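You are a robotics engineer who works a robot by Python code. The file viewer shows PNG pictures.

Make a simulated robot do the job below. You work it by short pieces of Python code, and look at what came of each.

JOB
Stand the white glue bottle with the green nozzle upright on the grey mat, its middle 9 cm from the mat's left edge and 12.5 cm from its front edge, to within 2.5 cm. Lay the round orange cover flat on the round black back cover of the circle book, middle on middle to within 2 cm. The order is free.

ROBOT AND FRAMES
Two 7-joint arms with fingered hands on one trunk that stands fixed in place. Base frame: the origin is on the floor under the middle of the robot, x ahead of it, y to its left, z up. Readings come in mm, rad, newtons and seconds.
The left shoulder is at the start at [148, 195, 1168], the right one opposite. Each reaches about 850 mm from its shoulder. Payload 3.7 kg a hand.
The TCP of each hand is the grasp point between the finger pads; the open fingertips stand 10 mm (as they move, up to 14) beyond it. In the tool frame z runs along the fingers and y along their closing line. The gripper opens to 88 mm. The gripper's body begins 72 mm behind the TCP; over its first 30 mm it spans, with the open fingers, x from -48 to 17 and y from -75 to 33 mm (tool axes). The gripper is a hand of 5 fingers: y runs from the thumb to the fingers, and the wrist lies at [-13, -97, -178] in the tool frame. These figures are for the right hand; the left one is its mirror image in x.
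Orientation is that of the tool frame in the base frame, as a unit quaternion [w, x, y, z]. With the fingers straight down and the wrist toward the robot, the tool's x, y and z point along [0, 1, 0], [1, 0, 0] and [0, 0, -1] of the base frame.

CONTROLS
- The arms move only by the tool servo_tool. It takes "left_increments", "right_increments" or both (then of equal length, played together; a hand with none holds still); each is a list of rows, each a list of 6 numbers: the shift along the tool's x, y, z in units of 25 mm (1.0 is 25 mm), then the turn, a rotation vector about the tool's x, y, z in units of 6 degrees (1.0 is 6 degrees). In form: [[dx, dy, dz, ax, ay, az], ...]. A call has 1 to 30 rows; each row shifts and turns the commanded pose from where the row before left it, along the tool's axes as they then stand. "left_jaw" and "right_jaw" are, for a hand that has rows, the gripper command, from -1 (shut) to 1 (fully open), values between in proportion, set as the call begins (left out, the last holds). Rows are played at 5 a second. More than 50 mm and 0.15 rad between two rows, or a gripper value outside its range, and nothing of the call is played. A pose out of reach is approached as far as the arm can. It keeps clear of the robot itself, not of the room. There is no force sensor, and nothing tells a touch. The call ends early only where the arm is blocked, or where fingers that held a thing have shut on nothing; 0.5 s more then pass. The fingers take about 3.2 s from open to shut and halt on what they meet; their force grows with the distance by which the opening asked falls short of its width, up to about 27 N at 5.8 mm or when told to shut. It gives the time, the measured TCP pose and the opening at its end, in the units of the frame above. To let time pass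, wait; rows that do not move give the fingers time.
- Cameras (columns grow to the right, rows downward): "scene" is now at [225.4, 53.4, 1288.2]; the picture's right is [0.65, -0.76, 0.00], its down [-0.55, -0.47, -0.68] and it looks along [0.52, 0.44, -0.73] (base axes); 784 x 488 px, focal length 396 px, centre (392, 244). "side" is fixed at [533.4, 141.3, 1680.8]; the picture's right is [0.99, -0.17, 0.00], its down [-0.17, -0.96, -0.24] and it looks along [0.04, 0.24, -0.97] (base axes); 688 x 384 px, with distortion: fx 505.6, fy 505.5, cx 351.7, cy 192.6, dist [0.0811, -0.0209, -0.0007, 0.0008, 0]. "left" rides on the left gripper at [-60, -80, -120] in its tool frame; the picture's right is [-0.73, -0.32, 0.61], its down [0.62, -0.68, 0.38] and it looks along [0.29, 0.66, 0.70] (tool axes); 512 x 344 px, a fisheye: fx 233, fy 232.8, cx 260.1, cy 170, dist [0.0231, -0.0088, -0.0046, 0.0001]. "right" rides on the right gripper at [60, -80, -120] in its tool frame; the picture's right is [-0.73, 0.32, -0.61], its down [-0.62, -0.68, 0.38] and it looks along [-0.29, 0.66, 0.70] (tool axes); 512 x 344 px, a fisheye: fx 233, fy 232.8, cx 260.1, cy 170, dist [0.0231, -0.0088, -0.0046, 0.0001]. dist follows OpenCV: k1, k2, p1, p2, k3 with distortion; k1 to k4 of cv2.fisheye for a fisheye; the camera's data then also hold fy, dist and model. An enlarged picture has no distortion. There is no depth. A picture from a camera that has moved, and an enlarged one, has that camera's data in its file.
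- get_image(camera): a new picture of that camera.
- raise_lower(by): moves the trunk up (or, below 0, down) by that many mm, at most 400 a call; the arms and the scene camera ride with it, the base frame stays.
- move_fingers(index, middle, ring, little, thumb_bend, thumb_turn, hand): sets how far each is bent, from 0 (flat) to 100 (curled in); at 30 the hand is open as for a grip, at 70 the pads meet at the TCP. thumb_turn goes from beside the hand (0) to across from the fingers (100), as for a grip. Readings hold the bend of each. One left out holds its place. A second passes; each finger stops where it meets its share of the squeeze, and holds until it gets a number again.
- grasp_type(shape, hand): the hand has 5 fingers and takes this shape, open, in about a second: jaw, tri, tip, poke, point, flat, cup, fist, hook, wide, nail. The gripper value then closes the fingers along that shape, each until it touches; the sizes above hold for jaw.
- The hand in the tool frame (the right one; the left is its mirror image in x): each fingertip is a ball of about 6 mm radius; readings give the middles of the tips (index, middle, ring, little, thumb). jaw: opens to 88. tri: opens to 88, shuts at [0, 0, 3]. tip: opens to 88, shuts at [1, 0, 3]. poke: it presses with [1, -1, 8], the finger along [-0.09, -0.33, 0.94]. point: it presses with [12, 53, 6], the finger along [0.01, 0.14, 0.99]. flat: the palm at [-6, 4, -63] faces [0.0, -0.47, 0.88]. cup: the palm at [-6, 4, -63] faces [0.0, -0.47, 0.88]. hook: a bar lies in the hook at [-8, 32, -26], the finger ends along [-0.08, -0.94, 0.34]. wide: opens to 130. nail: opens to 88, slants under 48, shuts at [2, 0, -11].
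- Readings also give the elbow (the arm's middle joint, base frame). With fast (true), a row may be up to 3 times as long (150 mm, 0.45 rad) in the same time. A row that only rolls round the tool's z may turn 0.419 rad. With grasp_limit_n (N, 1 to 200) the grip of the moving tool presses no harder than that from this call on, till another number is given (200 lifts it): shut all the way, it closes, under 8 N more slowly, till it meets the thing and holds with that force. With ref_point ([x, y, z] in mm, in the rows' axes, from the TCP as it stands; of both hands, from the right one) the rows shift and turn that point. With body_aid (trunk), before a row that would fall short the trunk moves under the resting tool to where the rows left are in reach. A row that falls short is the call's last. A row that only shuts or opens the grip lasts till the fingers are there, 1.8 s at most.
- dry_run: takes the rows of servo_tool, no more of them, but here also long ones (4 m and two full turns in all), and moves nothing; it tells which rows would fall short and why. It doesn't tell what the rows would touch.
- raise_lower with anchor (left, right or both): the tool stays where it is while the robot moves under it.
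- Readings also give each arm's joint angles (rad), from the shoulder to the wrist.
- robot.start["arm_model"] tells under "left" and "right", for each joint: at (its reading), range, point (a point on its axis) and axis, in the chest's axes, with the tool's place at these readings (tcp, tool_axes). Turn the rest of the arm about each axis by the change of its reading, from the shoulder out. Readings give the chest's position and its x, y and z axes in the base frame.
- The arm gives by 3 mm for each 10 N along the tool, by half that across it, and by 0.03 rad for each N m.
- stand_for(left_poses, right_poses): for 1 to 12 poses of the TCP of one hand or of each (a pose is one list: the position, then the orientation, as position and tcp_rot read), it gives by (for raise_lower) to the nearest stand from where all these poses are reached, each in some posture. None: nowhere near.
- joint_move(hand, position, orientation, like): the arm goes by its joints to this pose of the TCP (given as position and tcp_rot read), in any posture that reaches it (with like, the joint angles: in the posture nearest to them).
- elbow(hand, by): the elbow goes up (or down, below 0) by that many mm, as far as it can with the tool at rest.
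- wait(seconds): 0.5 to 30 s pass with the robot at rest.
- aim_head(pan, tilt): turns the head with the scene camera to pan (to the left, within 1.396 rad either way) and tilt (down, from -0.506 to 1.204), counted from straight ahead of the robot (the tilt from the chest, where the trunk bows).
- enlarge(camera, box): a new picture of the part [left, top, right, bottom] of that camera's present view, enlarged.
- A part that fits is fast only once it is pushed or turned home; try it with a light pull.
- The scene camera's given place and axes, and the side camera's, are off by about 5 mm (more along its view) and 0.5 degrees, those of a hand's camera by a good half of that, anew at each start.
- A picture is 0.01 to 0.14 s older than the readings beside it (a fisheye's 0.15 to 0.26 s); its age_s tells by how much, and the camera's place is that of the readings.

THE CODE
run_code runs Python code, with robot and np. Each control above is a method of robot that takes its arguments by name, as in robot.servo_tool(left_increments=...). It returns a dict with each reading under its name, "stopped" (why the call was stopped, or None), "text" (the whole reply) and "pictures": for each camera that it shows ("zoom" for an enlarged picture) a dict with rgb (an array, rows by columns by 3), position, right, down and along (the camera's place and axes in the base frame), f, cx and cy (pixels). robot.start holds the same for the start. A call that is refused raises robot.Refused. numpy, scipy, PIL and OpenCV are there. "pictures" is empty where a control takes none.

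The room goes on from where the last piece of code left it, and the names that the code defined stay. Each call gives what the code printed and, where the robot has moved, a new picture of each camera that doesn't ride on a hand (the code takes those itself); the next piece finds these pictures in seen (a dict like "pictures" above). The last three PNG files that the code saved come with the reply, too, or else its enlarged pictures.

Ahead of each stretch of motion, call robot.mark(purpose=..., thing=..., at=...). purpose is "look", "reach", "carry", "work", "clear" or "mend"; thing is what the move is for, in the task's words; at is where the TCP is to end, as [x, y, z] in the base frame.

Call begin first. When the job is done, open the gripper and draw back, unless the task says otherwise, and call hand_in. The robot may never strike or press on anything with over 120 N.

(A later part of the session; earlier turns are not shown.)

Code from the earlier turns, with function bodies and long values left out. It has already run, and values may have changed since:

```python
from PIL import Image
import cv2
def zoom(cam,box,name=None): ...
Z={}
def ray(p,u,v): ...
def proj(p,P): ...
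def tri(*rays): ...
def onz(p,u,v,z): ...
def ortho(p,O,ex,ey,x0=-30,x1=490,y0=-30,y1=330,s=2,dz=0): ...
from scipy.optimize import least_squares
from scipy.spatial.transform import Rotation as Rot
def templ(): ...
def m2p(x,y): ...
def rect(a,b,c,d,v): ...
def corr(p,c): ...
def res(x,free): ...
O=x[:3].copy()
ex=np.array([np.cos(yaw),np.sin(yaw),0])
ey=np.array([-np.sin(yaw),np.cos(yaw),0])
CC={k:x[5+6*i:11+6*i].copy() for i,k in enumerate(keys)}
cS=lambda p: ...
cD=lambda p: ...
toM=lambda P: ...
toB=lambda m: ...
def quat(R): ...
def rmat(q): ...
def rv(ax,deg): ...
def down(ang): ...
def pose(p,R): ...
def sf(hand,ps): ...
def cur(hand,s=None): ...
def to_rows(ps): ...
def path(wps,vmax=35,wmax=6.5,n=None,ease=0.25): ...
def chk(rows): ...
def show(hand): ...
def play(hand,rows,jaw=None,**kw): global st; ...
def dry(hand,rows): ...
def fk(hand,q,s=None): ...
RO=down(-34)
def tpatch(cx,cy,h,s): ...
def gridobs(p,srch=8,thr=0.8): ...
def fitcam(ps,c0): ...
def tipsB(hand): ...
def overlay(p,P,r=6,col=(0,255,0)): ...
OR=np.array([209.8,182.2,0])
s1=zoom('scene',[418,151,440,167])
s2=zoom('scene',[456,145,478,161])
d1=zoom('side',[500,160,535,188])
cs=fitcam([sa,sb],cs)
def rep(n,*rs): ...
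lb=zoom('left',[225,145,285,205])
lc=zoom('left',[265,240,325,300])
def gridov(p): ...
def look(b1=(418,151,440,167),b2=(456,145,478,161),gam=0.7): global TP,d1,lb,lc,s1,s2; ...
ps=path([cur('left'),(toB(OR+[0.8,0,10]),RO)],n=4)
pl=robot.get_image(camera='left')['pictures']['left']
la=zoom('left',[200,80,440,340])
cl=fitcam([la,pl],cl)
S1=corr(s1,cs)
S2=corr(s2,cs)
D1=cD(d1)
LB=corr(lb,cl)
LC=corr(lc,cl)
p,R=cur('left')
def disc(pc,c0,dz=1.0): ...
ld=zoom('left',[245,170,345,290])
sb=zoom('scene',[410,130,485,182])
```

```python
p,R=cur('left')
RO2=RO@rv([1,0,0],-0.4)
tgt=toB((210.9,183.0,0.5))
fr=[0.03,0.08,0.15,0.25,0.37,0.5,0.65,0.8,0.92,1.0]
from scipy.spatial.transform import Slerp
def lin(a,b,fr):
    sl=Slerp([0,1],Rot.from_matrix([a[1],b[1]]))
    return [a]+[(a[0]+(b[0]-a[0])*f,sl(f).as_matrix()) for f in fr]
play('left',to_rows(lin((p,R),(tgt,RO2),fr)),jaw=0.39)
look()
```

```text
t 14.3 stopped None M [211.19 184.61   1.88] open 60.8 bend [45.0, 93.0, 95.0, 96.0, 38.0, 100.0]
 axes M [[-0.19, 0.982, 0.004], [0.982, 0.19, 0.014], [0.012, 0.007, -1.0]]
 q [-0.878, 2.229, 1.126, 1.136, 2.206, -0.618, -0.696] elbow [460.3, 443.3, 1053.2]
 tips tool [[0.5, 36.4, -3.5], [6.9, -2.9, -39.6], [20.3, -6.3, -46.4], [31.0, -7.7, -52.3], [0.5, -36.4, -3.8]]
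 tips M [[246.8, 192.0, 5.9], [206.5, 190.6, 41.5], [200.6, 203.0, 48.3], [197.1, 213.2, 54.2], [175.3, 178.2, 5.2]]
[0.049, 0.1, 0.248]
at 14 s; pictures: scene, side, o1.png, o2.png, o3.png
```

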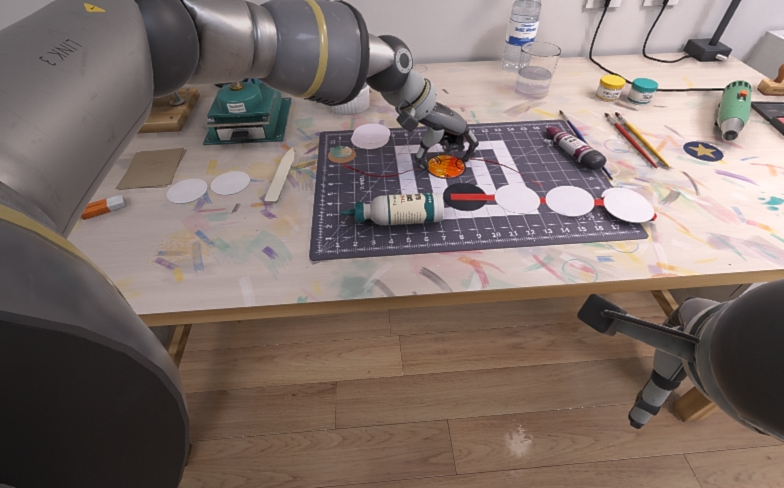

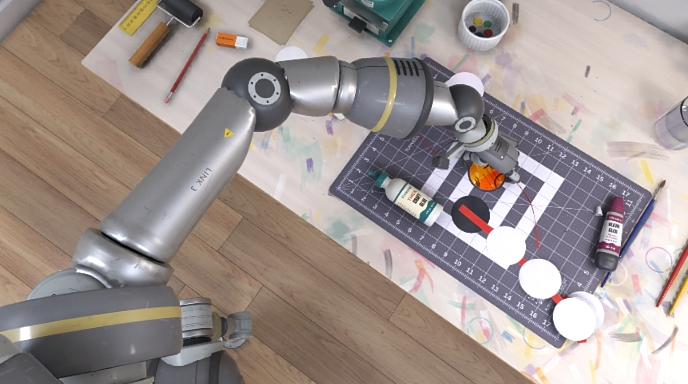

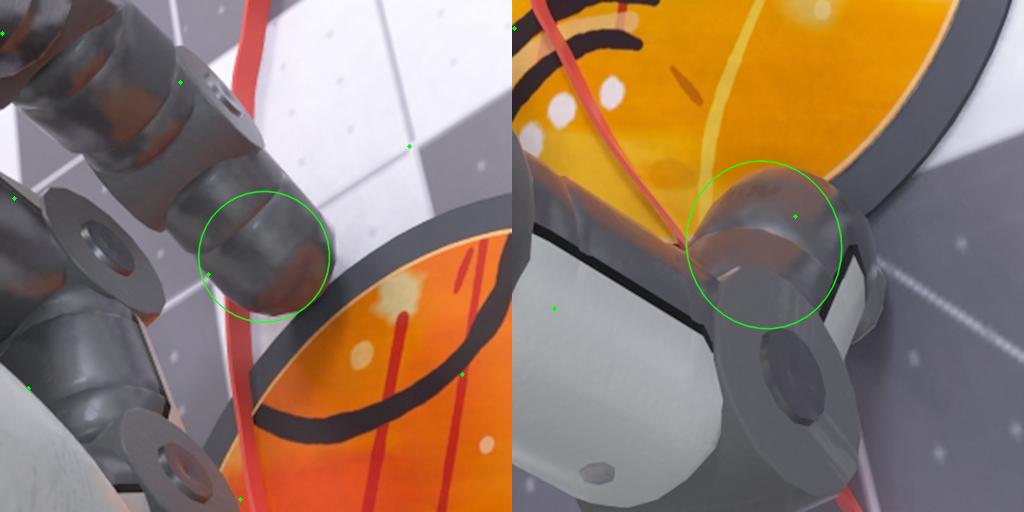

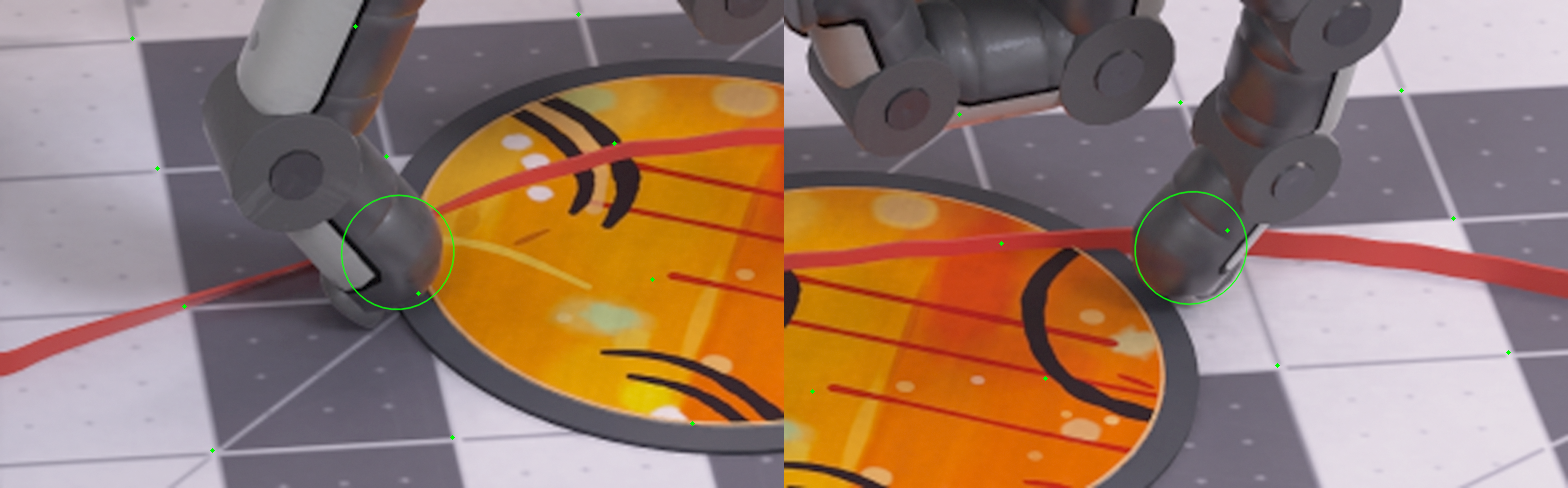

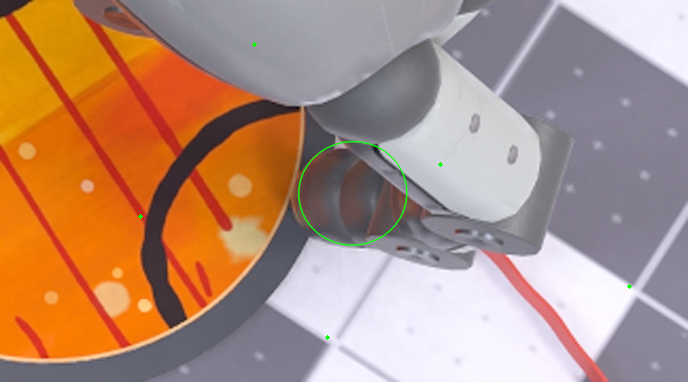

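```python
def refit():
    global cl,S1,S2,D1,LB,LC,p,R
    pl=robot.get_image(camera='left')['pictures']['left']
    la=zoom('left',[200,80,440,340]);cl=fitcam([la,pl],cl)
    S1=corr(s1,cs);S2=corr(s2,cs);D1=cD(d1);LB=corr(lb,cl);LC=corr(lc,cl)
    p,R=cur('left')
refit()
Xi=rep('index ball',ray(S2,1188-784,244),ray(D1,347,190),ray(LB,272,252))
rep('index dip cap',ray(S2,1291-784,180),ray(D1,418,252),ray(LB,221,92))
rep('thumb ip cap',ray(S1,296,174),ray(LC,793-512,378))
Xt=rep('thumb ball',ray(S1,385,250),ray(LC,783-512,248))
rep('thumb white corner',ray(S1,377,275),ray(LC,853-512,246))
print(toM(onz(S1,372,328,O[2])),toM(onz(S2,1200-784,303,O[2])))
Image.fromarray(s1['rgb']).save('o1.png')
```

```text
n [32, 32] med px 0.14789362354441948 [ 0.56 -1.52  2.85] [ 0.14  0.16 -0.02]
index ball [246.14 191.35   6.68] tool [-0.01 35.66 -4.32] [0.2 0.3 0.4]
index dip cap [254.98 185.34  18.36] tool [ -7.54  43.35 -15.92] [0.3 0.3 0.2]
thumb ip cap [162.23 168.6   22.64] tool [ -6.33 -50.82 -21.47] [0.2 0.2]
thumb ball [173.63 176.13   7.02] tool [ -1.18 -38.41  -5.66] [0. 0.]
thumb white corner [171.68 169.37   8.75] tool [ -7.43 -41.58  -7.46] [0.1 0.1]
[172.   171.98   0.  ] [248.14 189.92   0.  ]
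at 14 s; pictures: o1.png
```

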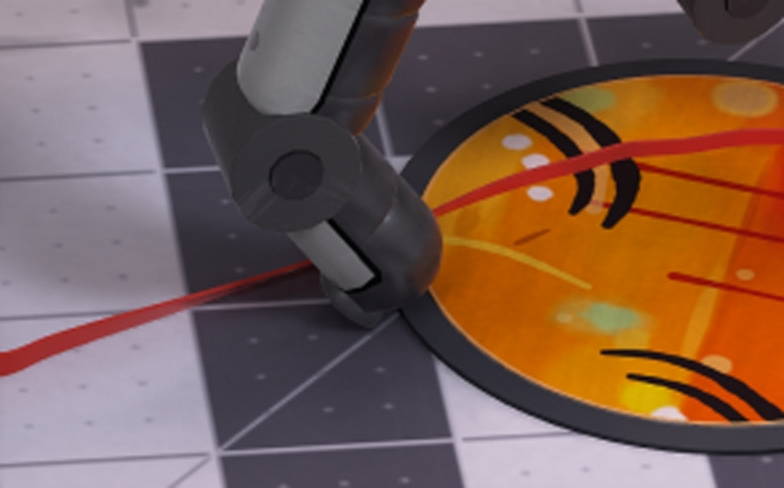

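```python
play('left',[[-0.03,0,0.10,0,0,0]])
play('left',[[0,0,0.02,0,0,0]]+[[0]*6]*4,jaw=-1,grasp_limit_n=5)
look()
```

```text
t 14.9 stopped None M [210.34 183.2    1.48] open 60.7 bend [45.0, 93.0, 95.0, 96.0, 38.0, 100.0]
 axes M [[-0.19, 0.982, 0.005], [0.982, 0.19, 0.012], [0.011, 0.007, -1.0]]
 q [-0.878, 2.231, 1.122, 1.138, 2.203, -0.614, -0.691] elbow [460.3, 443.3, 1053.2]
 tips tool [[0.5, 36.4, -3.5], [6.9, -2.9, -39.6], [20.3, -6.3, -46.4], [31.0, -7.7, -52.3], [1.2, -37.0, -4.0]]
 tips M [[245.9, 190.6, 5.4], [205.8, 189.1, 41.1], [199.8, 201.6, 47.9], [196.3, 211.8, 53.8], [173.7, 177.3, 5.1]]
t 16.8 stopped None M [210.69 182.28  -1.62] open 32.2 bend [66.0, 98.0, 100.0, 100.0, 45.0, 100.0]
 axes M [[-0.19, 0.982, 0.003], [0.982, 0.19, 0.015], [0.014, 0.006, -1.0]]
 q [-0.885, 2.229, 1.127, 1.136, 2.208, -0.611, -0.698] elbow [458.0, 441.5, 1047.3]
 tips tool [[-1.7, 20.9, -11.0], [6.6, -3.2, -45.4], [20.6, -5.9, -53.4], [30.8, -6.2, -57.7], [-1.4, -22.8, -12.9]]
 tips M [[231.4, 184.5, 9.7], [205.6, 187.9, 43.7], [200.2, 201.1, 51.8], [197.9, 211.0, 56.1], [188.4, 176.5, 10.9]]
[0.036, 0.126, 0.221]
at 18 s; pictures: scene, side, o1.png, o2.png, o3.png
```

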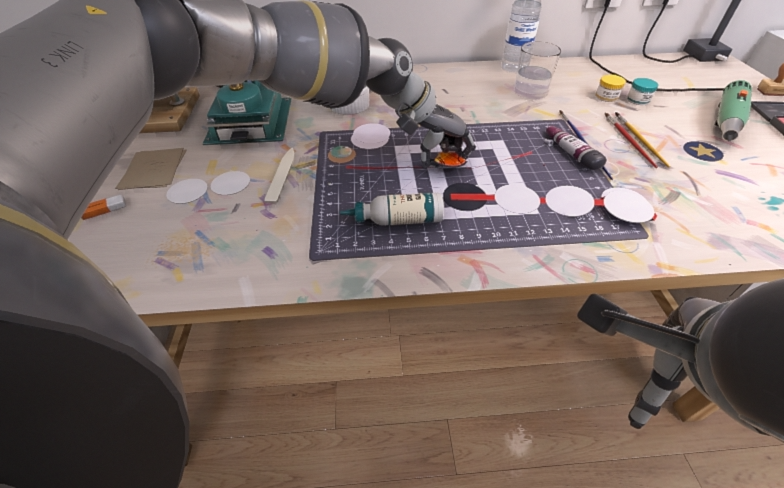

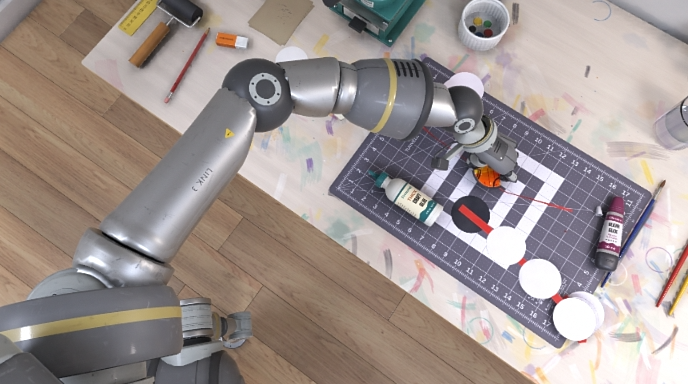

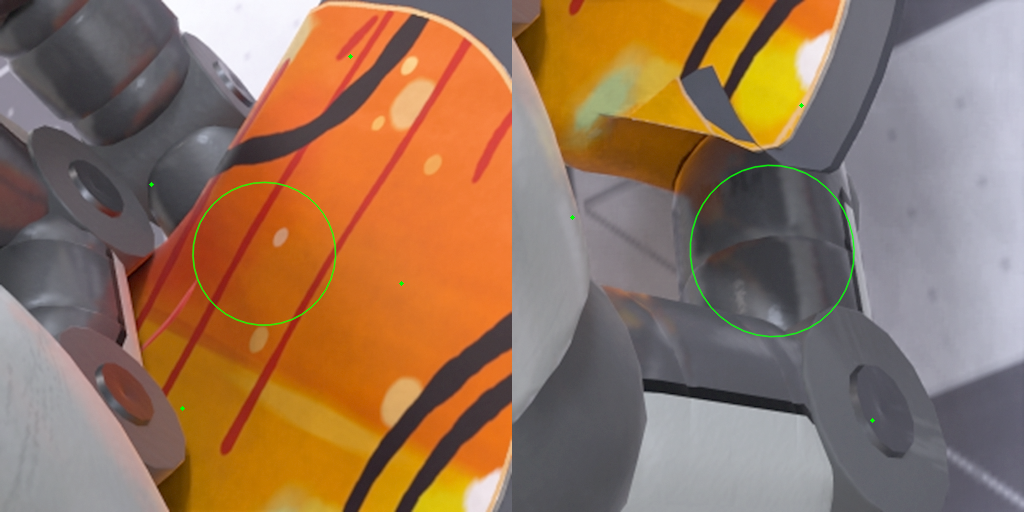

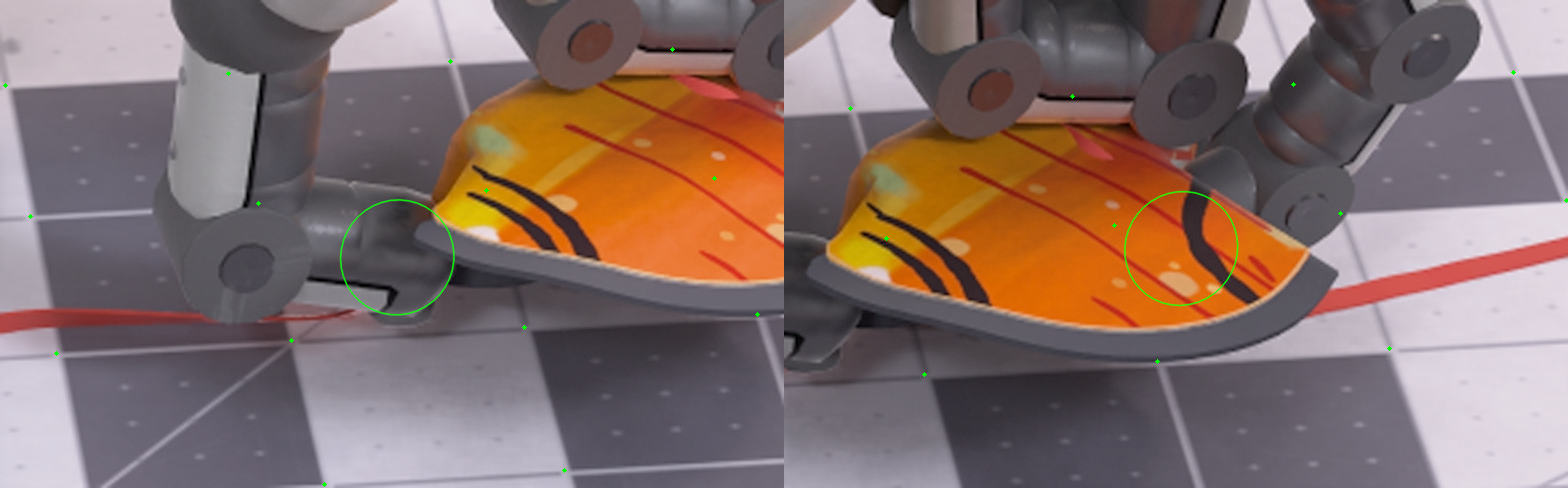

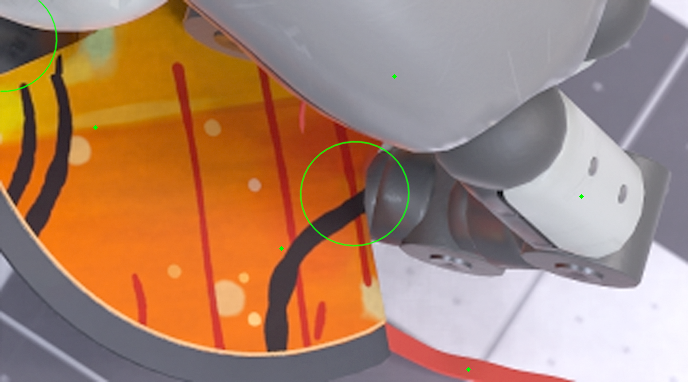

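```python
pl=robot.get_image(camera='left')['pictures']['left']
sb=zoom('scene',[410,130,485,182]);ld=zoom('left',[200,150,340,290]);da=zoom('side',[390,90,610,280])
Image.fromarray(np.hstack([cv2.resize(pl['rgb'],(1024,688),interpolation=cv2.INTER_CUBIC),cv2.resize(ld['rgb'],(688,688))])).save('o1.png')
Image.fromarray(sb['rgb']).resize((1568,976),Image.LANCZOS).save('o2.png')
Image.fromarray(ortho(cD(da),O,ex,ey,-20,460,20,300,3)).save('o3.png')
```

```text
at 18 s; pictures: o1.png, o2.png, o3.png
```

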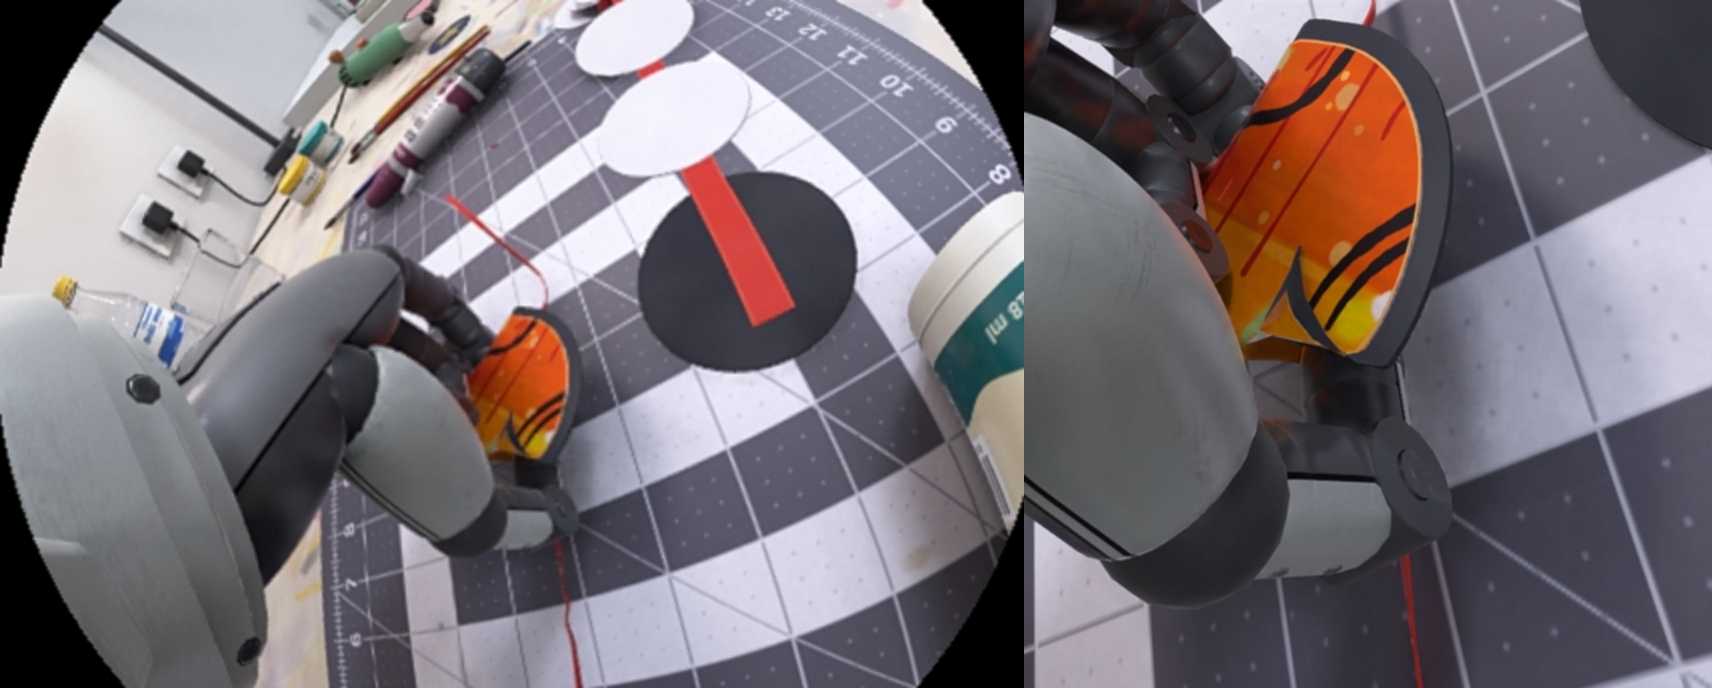

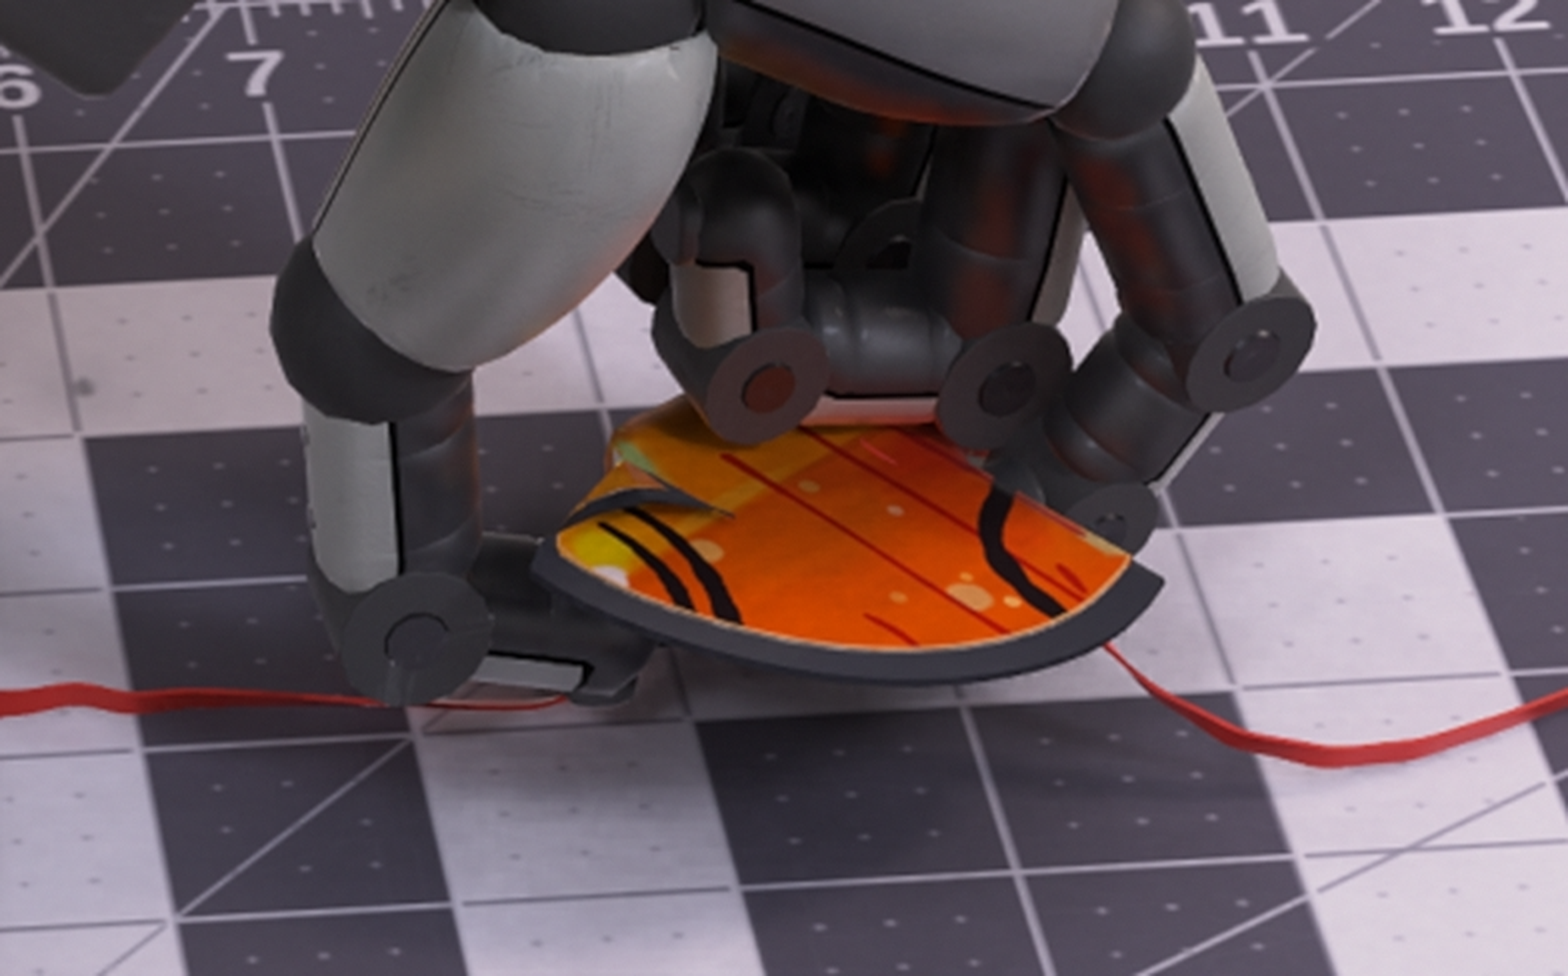

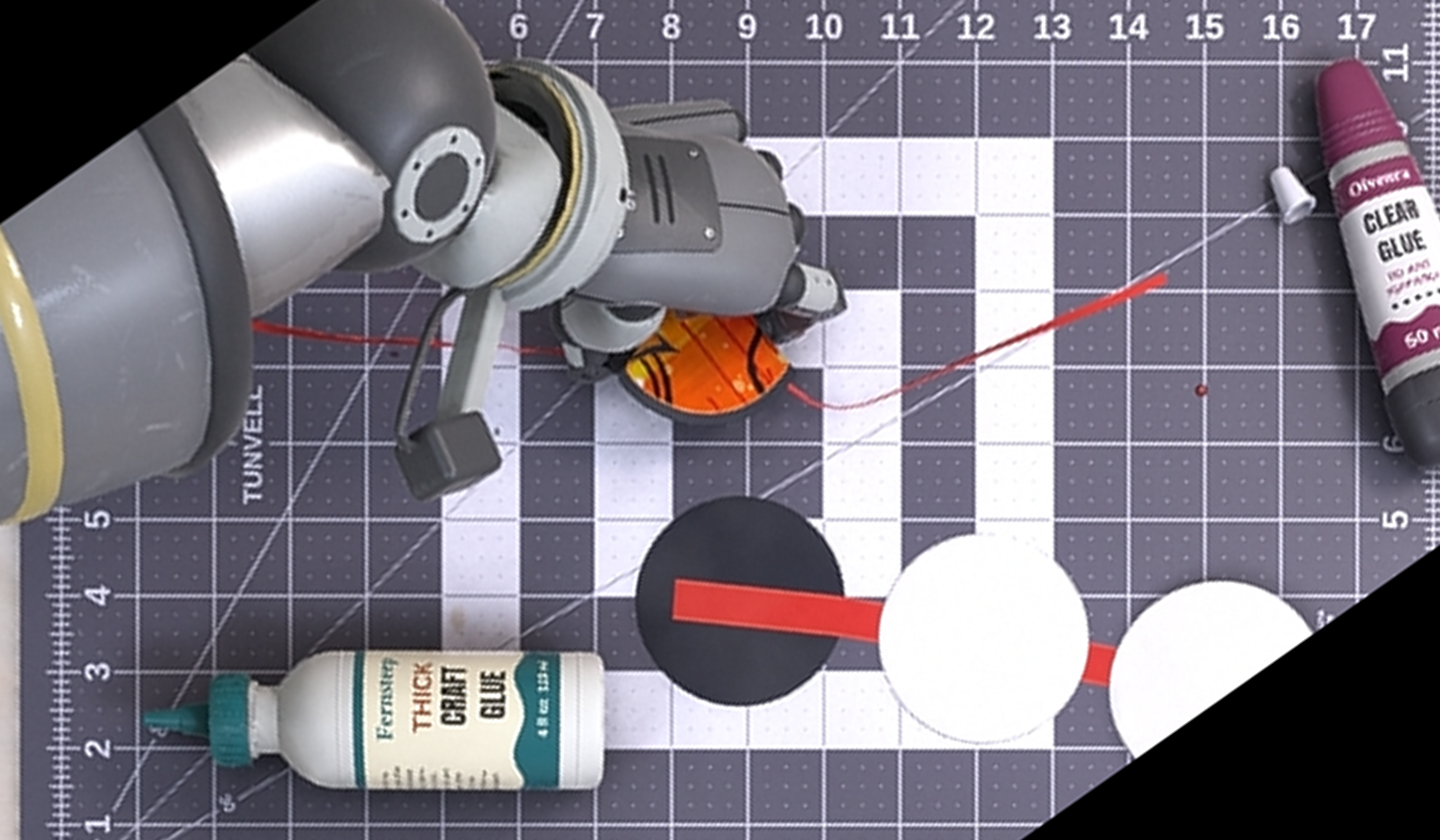

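```python
robot.mark(purpose='mend',thing='round orange cover',at=[float(v) for v in cur('left')[0]])
play('left',[[0]*6]*5,jaw=0.05)
def look2():
    global pl,sb,ld,da
    pl=robot.get_image(camera='left')['pictures']['left']
    ps_=robot.get_image(camera='scene')['pictures']['scene'];u=proj(corr(ps_,cs),cur('left')[0]+[0,0,8])[0]
    sb=zoom('scene',[int(u[0]-45),int(u[1]-30),int(u[0]+45),int(u[1]+28)]);ld=zoom('left',[200,150,340,290]);da=zoom('side',[390,90,610,280])
    Image.fromarray(np.hstack([cv2.resize(pl['rgb'],(1024,688),interpolation=cv2.INTER_CUBIC),cv2.resize(ld['rgb'],(688,688))])).save('o1.png')
    Image.fromarray(sb['rgb']).resize((1568,976),Image.LANCZOS).save('o2.png')
    Image.fromarray(ortho(cD(da),O,ex,ey,-20,460,20,300,3)).save('o3.png')
look2()
```

```text
t 20.2 stopped None M [210.97 183.55   0.98] open 45.9 bend [56.0, 93.0, 95.0, 96.0, 38.0, 100.0]
 axes M [[-0.19, 0.982, 0.005], [0.982, 0.19, 0.016], [0.015, 0.008, -1.0]]
 q [-0.881, 2.229, 1.127, 1.138, 2.206, -0.609, -0.696] elbow [458.0, 445.2, 1047.9]
 tips tool [[0.2, 29.4, -11.3], [8.3, -4.4, -38.7], [21.6, -6.2, -46.5], [31.1, -6.4, -51.7], [-0.4, -29.6, -10.8]]
 tips M [[239.6, 189.2, 12.8], [204.5, 190.6, 39.6], [200.1, 203.2, 47.5], [198.0, 212.5, 52.7], [181.8, 177.5, 11.3]]
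at 20 s; pictures: scene, side, o1.png, o2.png, o3.png
```

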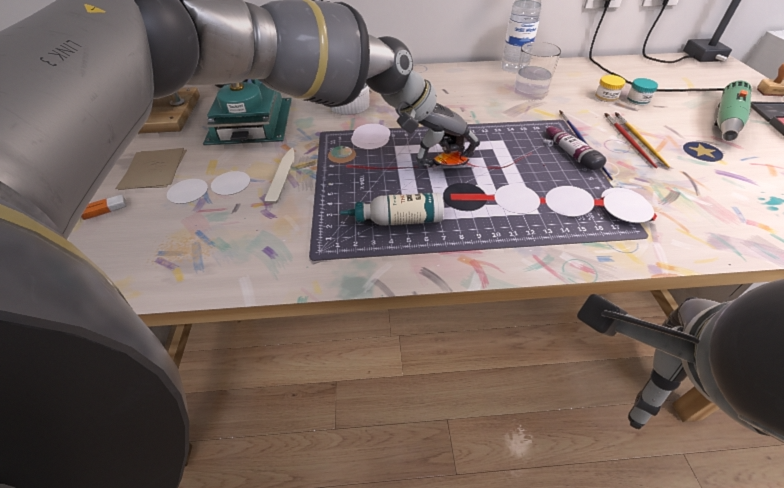

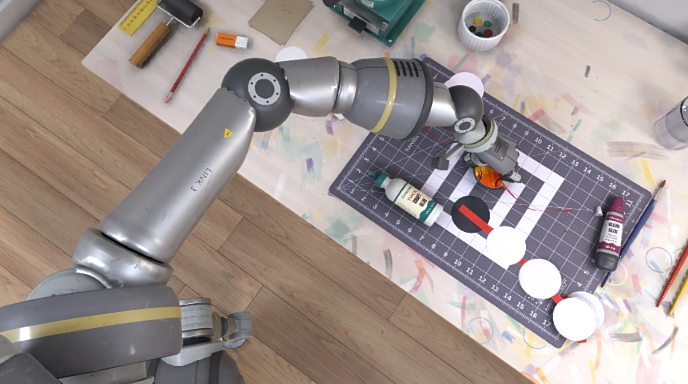

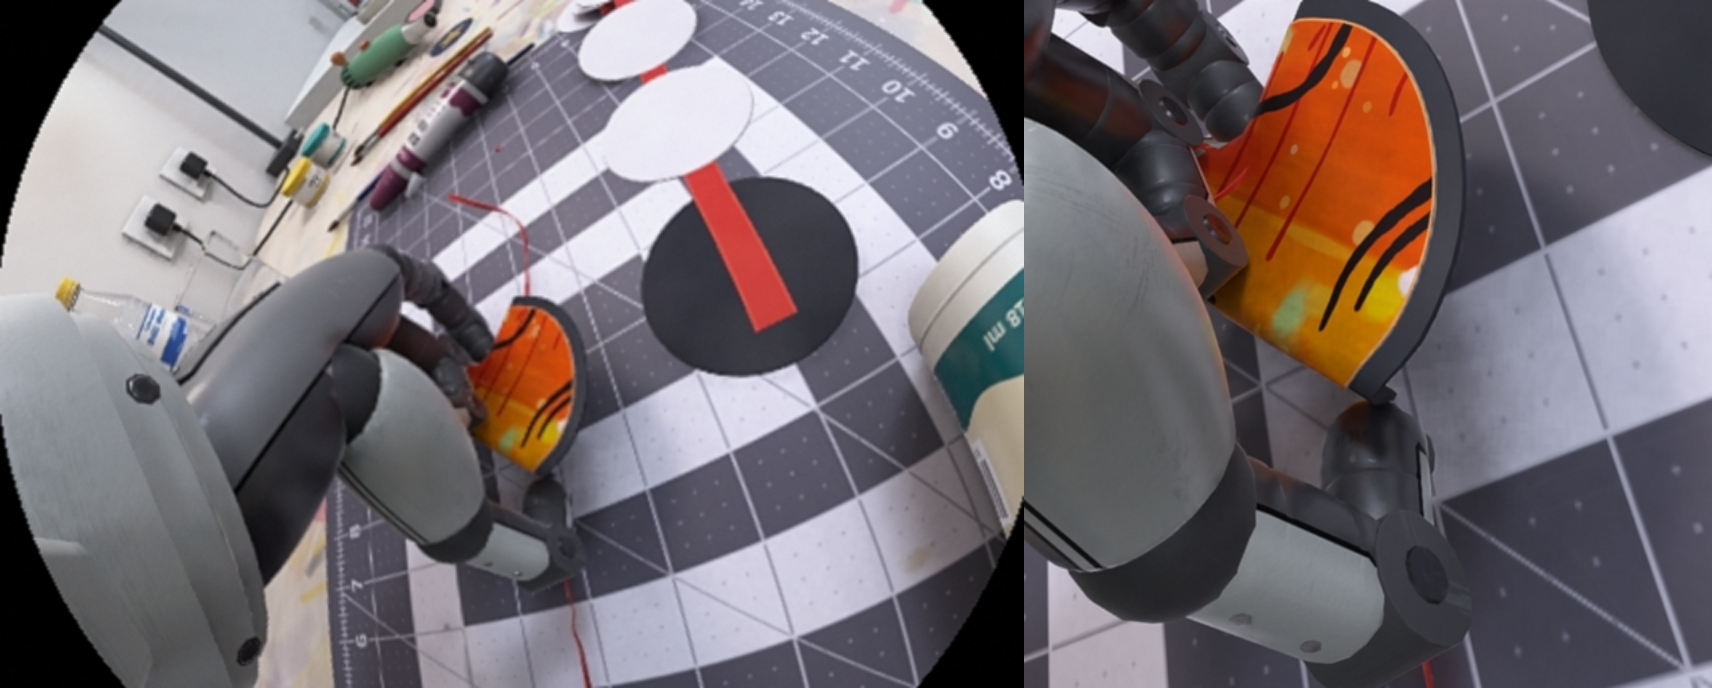

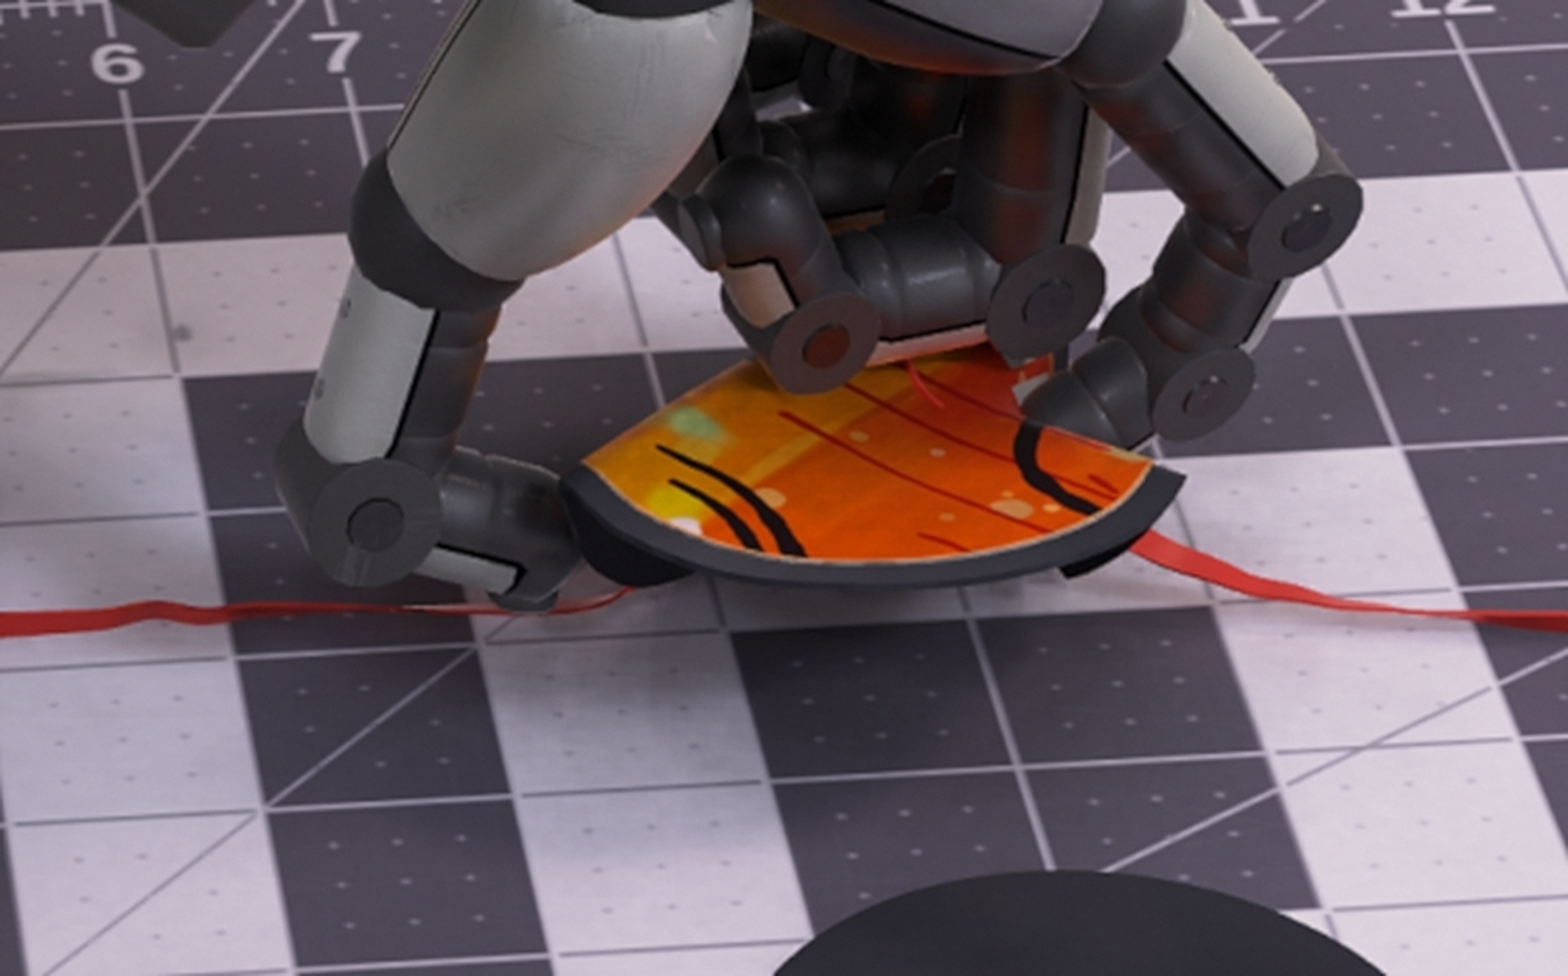

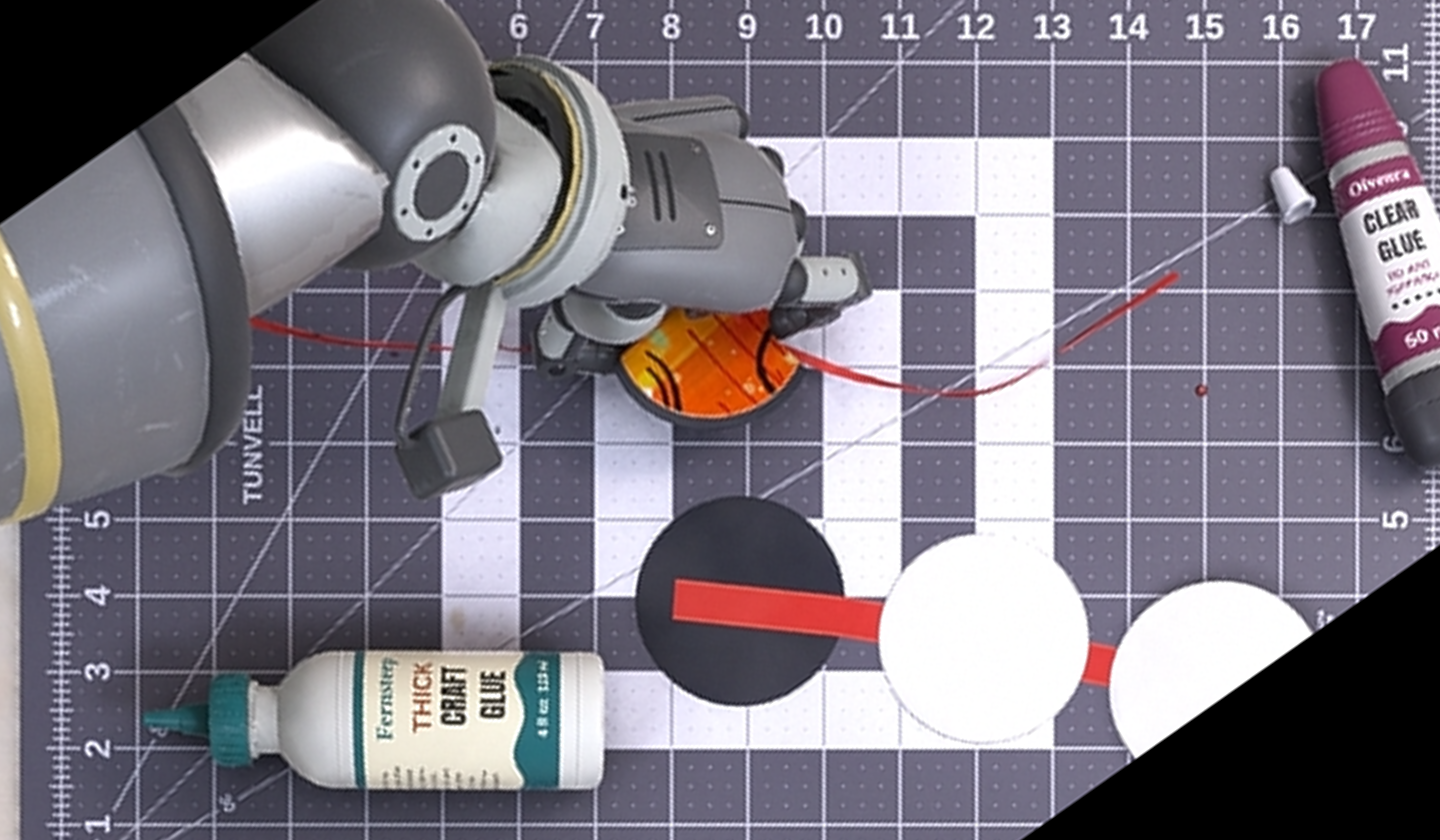

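```python
def bx(cam,P,w,h,c=np.zeros(6)):
    p=robot.get_image(camera=cam)['pictures'][cam];u=proj(corr(p,c),P)[0];H,W=p['rgb'].shape[:2]
    return zoom(cam,[max(0,int(u[0]-w)),max(0,int(u[1]-h)),min(W,int(u[0]+w)),min(H,int(u[1]+h))])
def sv(im,name,k=2,gam=0.65):
    im=(255*(im/255.)**gam).astype(np.uint8)
    Image.fromarray(im).resize((int(im.shape[1]*k),int(im.shape[0]*k)),Image.LANCZOS).save(name)
Pc=toB((212,182,15))
rz=bx('right',Pc,30,30);sv(rz['rgb'],'o1.png')
sz=bx('scene',Pc,25,16,cs);sv(sz['rgb'],'o2.png')
dz=bx('side',Pc,36,20,CC['d_all']);sv(dz['rgb'],'o3.png')
```

```text
Traceback (most recent call last):
  File "code31", line 9, in <module>
    rz=bx('right',Pc,30,30);sv(rz['rgb'],'o1.png')
  File "code31", line 4, in bx
    return zoom(cam,[max(0,int(u[0]-w)),max(0,int(u[1]-h)),min(W,int(u[0]+w)),min(H,int(u[1]+h))])
  File "code2", line 4, in zoom
    p=robot.enlarge(camera=cam,box=box)['pictures']['zoom']
      ~~~~~~~~~~~~~^^^^^^^^^^^^^^^^^^^^
Refused: -1 is not a number from 0 to 344
at 20 s; pictures: none, as the robot has not moved
```

```python
sz=bx('scene',Pc,25,16,cs);sv(sz['rgb'],'o2.png')
dz=bx('side',Pc,36,20,CC['d_all']);sv(dz['rgb'],'o3.png')
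a=zoom('left',[215,155,265,205]);b=zoom('left',[230,205,290,265]);sv(np.hstack([a['rgb'],b['rgb']]),'o1.png',1.5)
```

```text
at 20 s; pictures: o2.png, o3.png, o1.png
```

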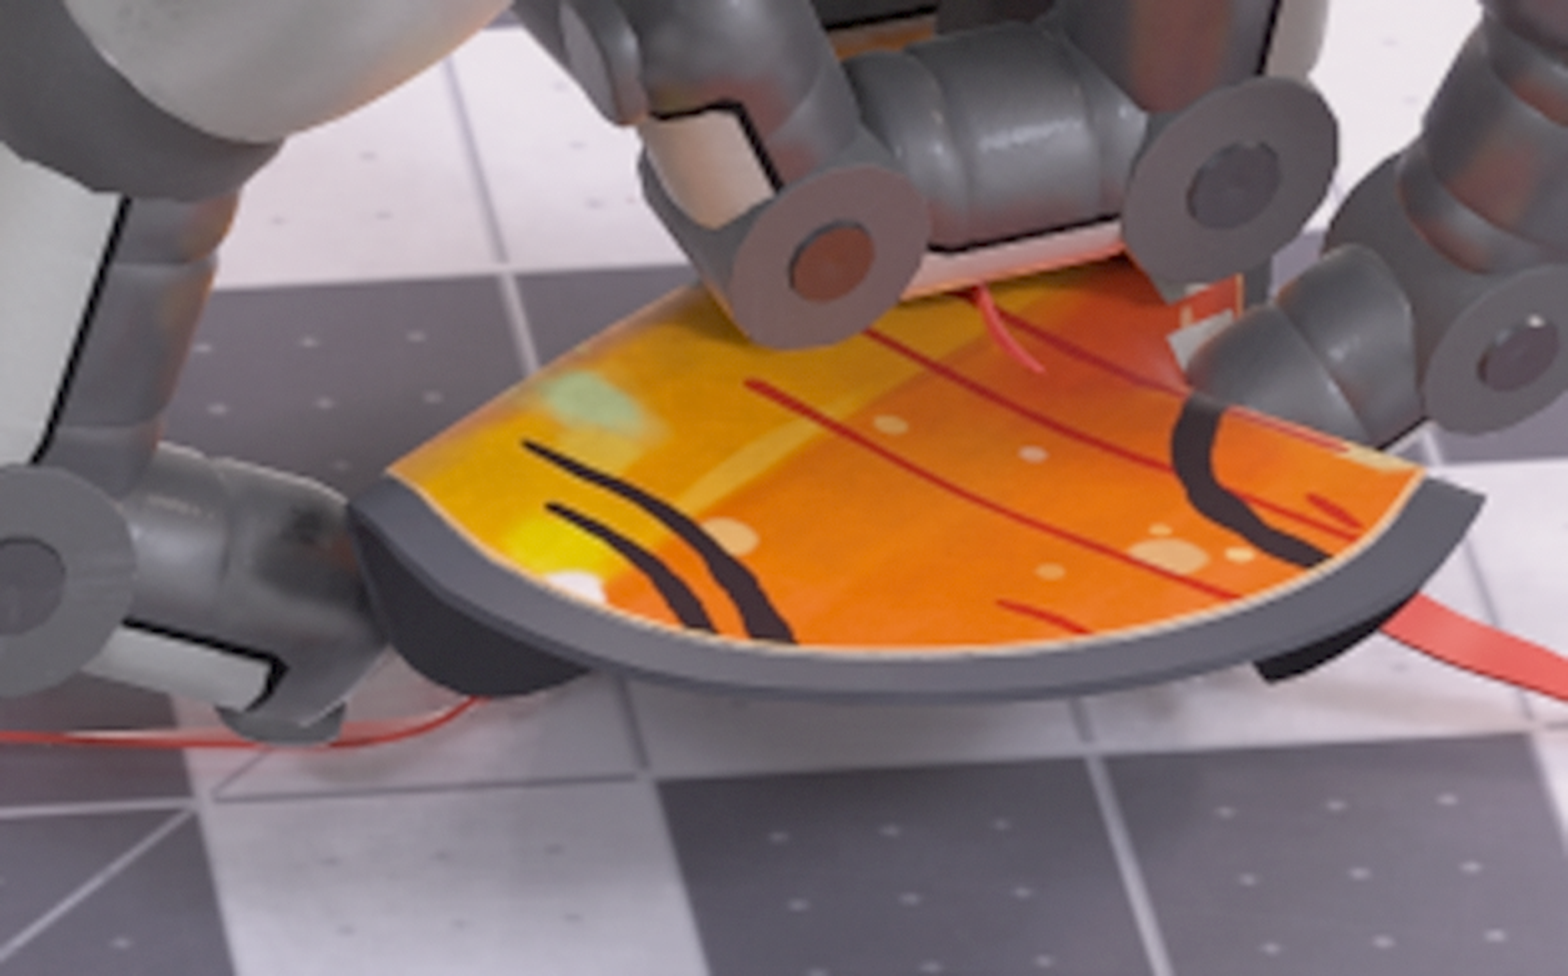

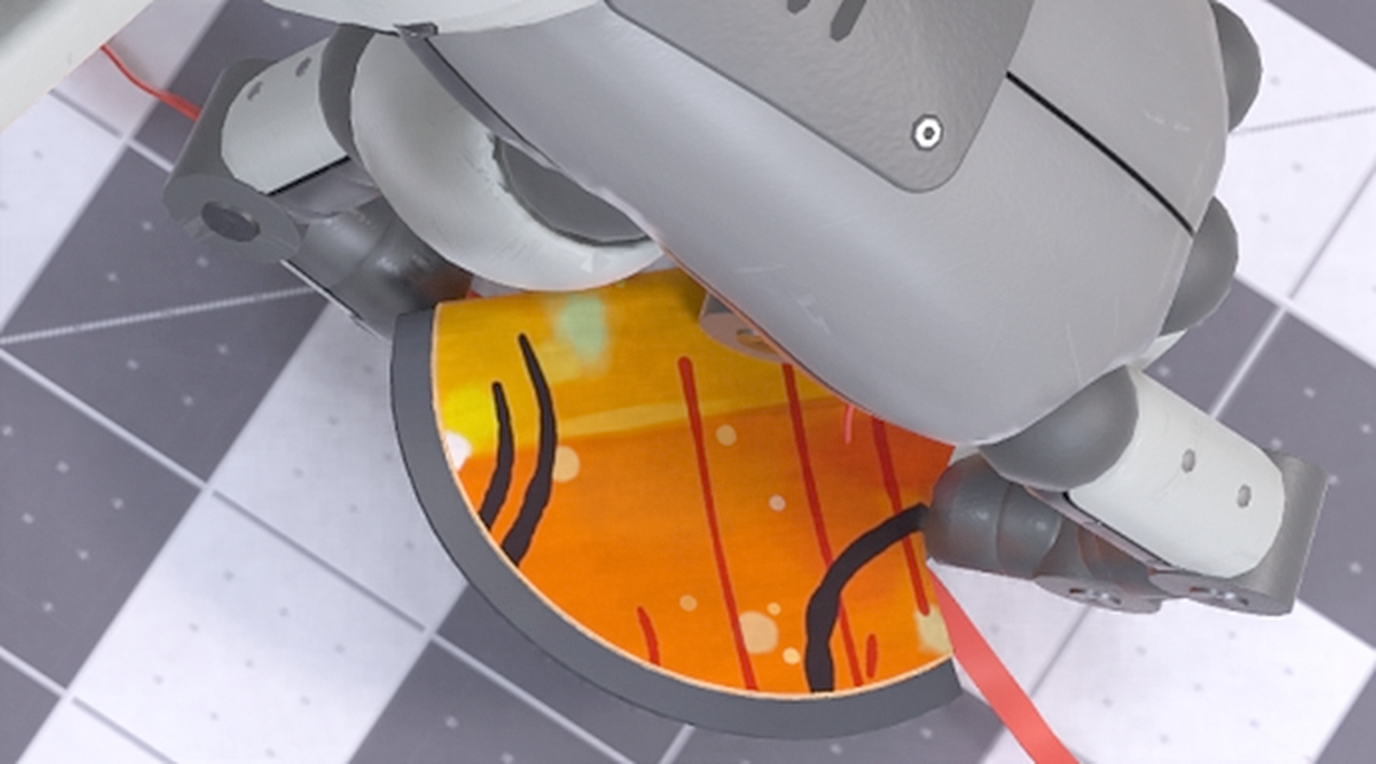

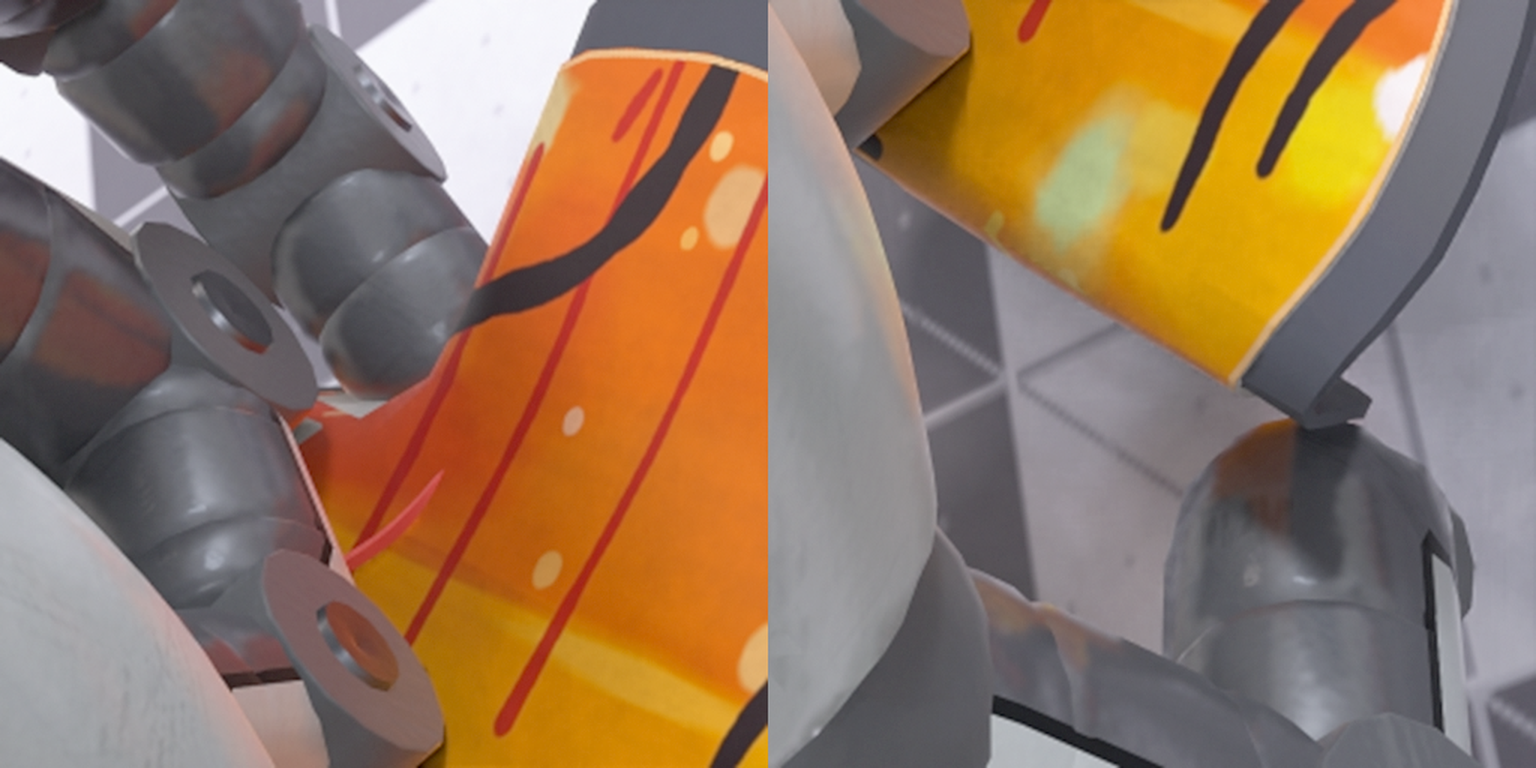

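```python
p,R=cur('left')
robot.mark(purpose='mend',thing='round orange cover',at=[float(v) for v in p+[0,0,14]])
play('left',to_rows(lin((p,R),(p+[0,0,14],R),[0.15,0.35,0.6,0.85,1])))
look2()
```

```text
t 21.5 stopped None M [209.91 183.2   11.78] open 45.9 bend [56.0, 93.0, 95.0, 96.0, 38.0, 100.0]
 axes M [[-0.19, 0.982, 0.004], [0.982, 0.19, 0.014], [0.012, 0.007, -1.0]]
 q [-0.848, 2.218, 1.115, 1.159, 2.192, -0.627, -0.672] elbow [455.7, 444.6, 1058.5]
 tips tool [[0.2, 29.4, -11.3], [8.6, -3.3, -39.0], [21.6, -6.2, -46.5], [31.1, -6.4, -51.7], [-0.4, -29.6, -10.8]]
 tips M [[238.6, 188.9, 23.5], [204.6, 190.8, 50.8], [199.1, 202.9, 58.3], [197.1, 212.2, 63.5], [180.8, 177.1, 22.2]]
at 22 s; pictures: scene, side, o1.png, o2.png, o3.png
```

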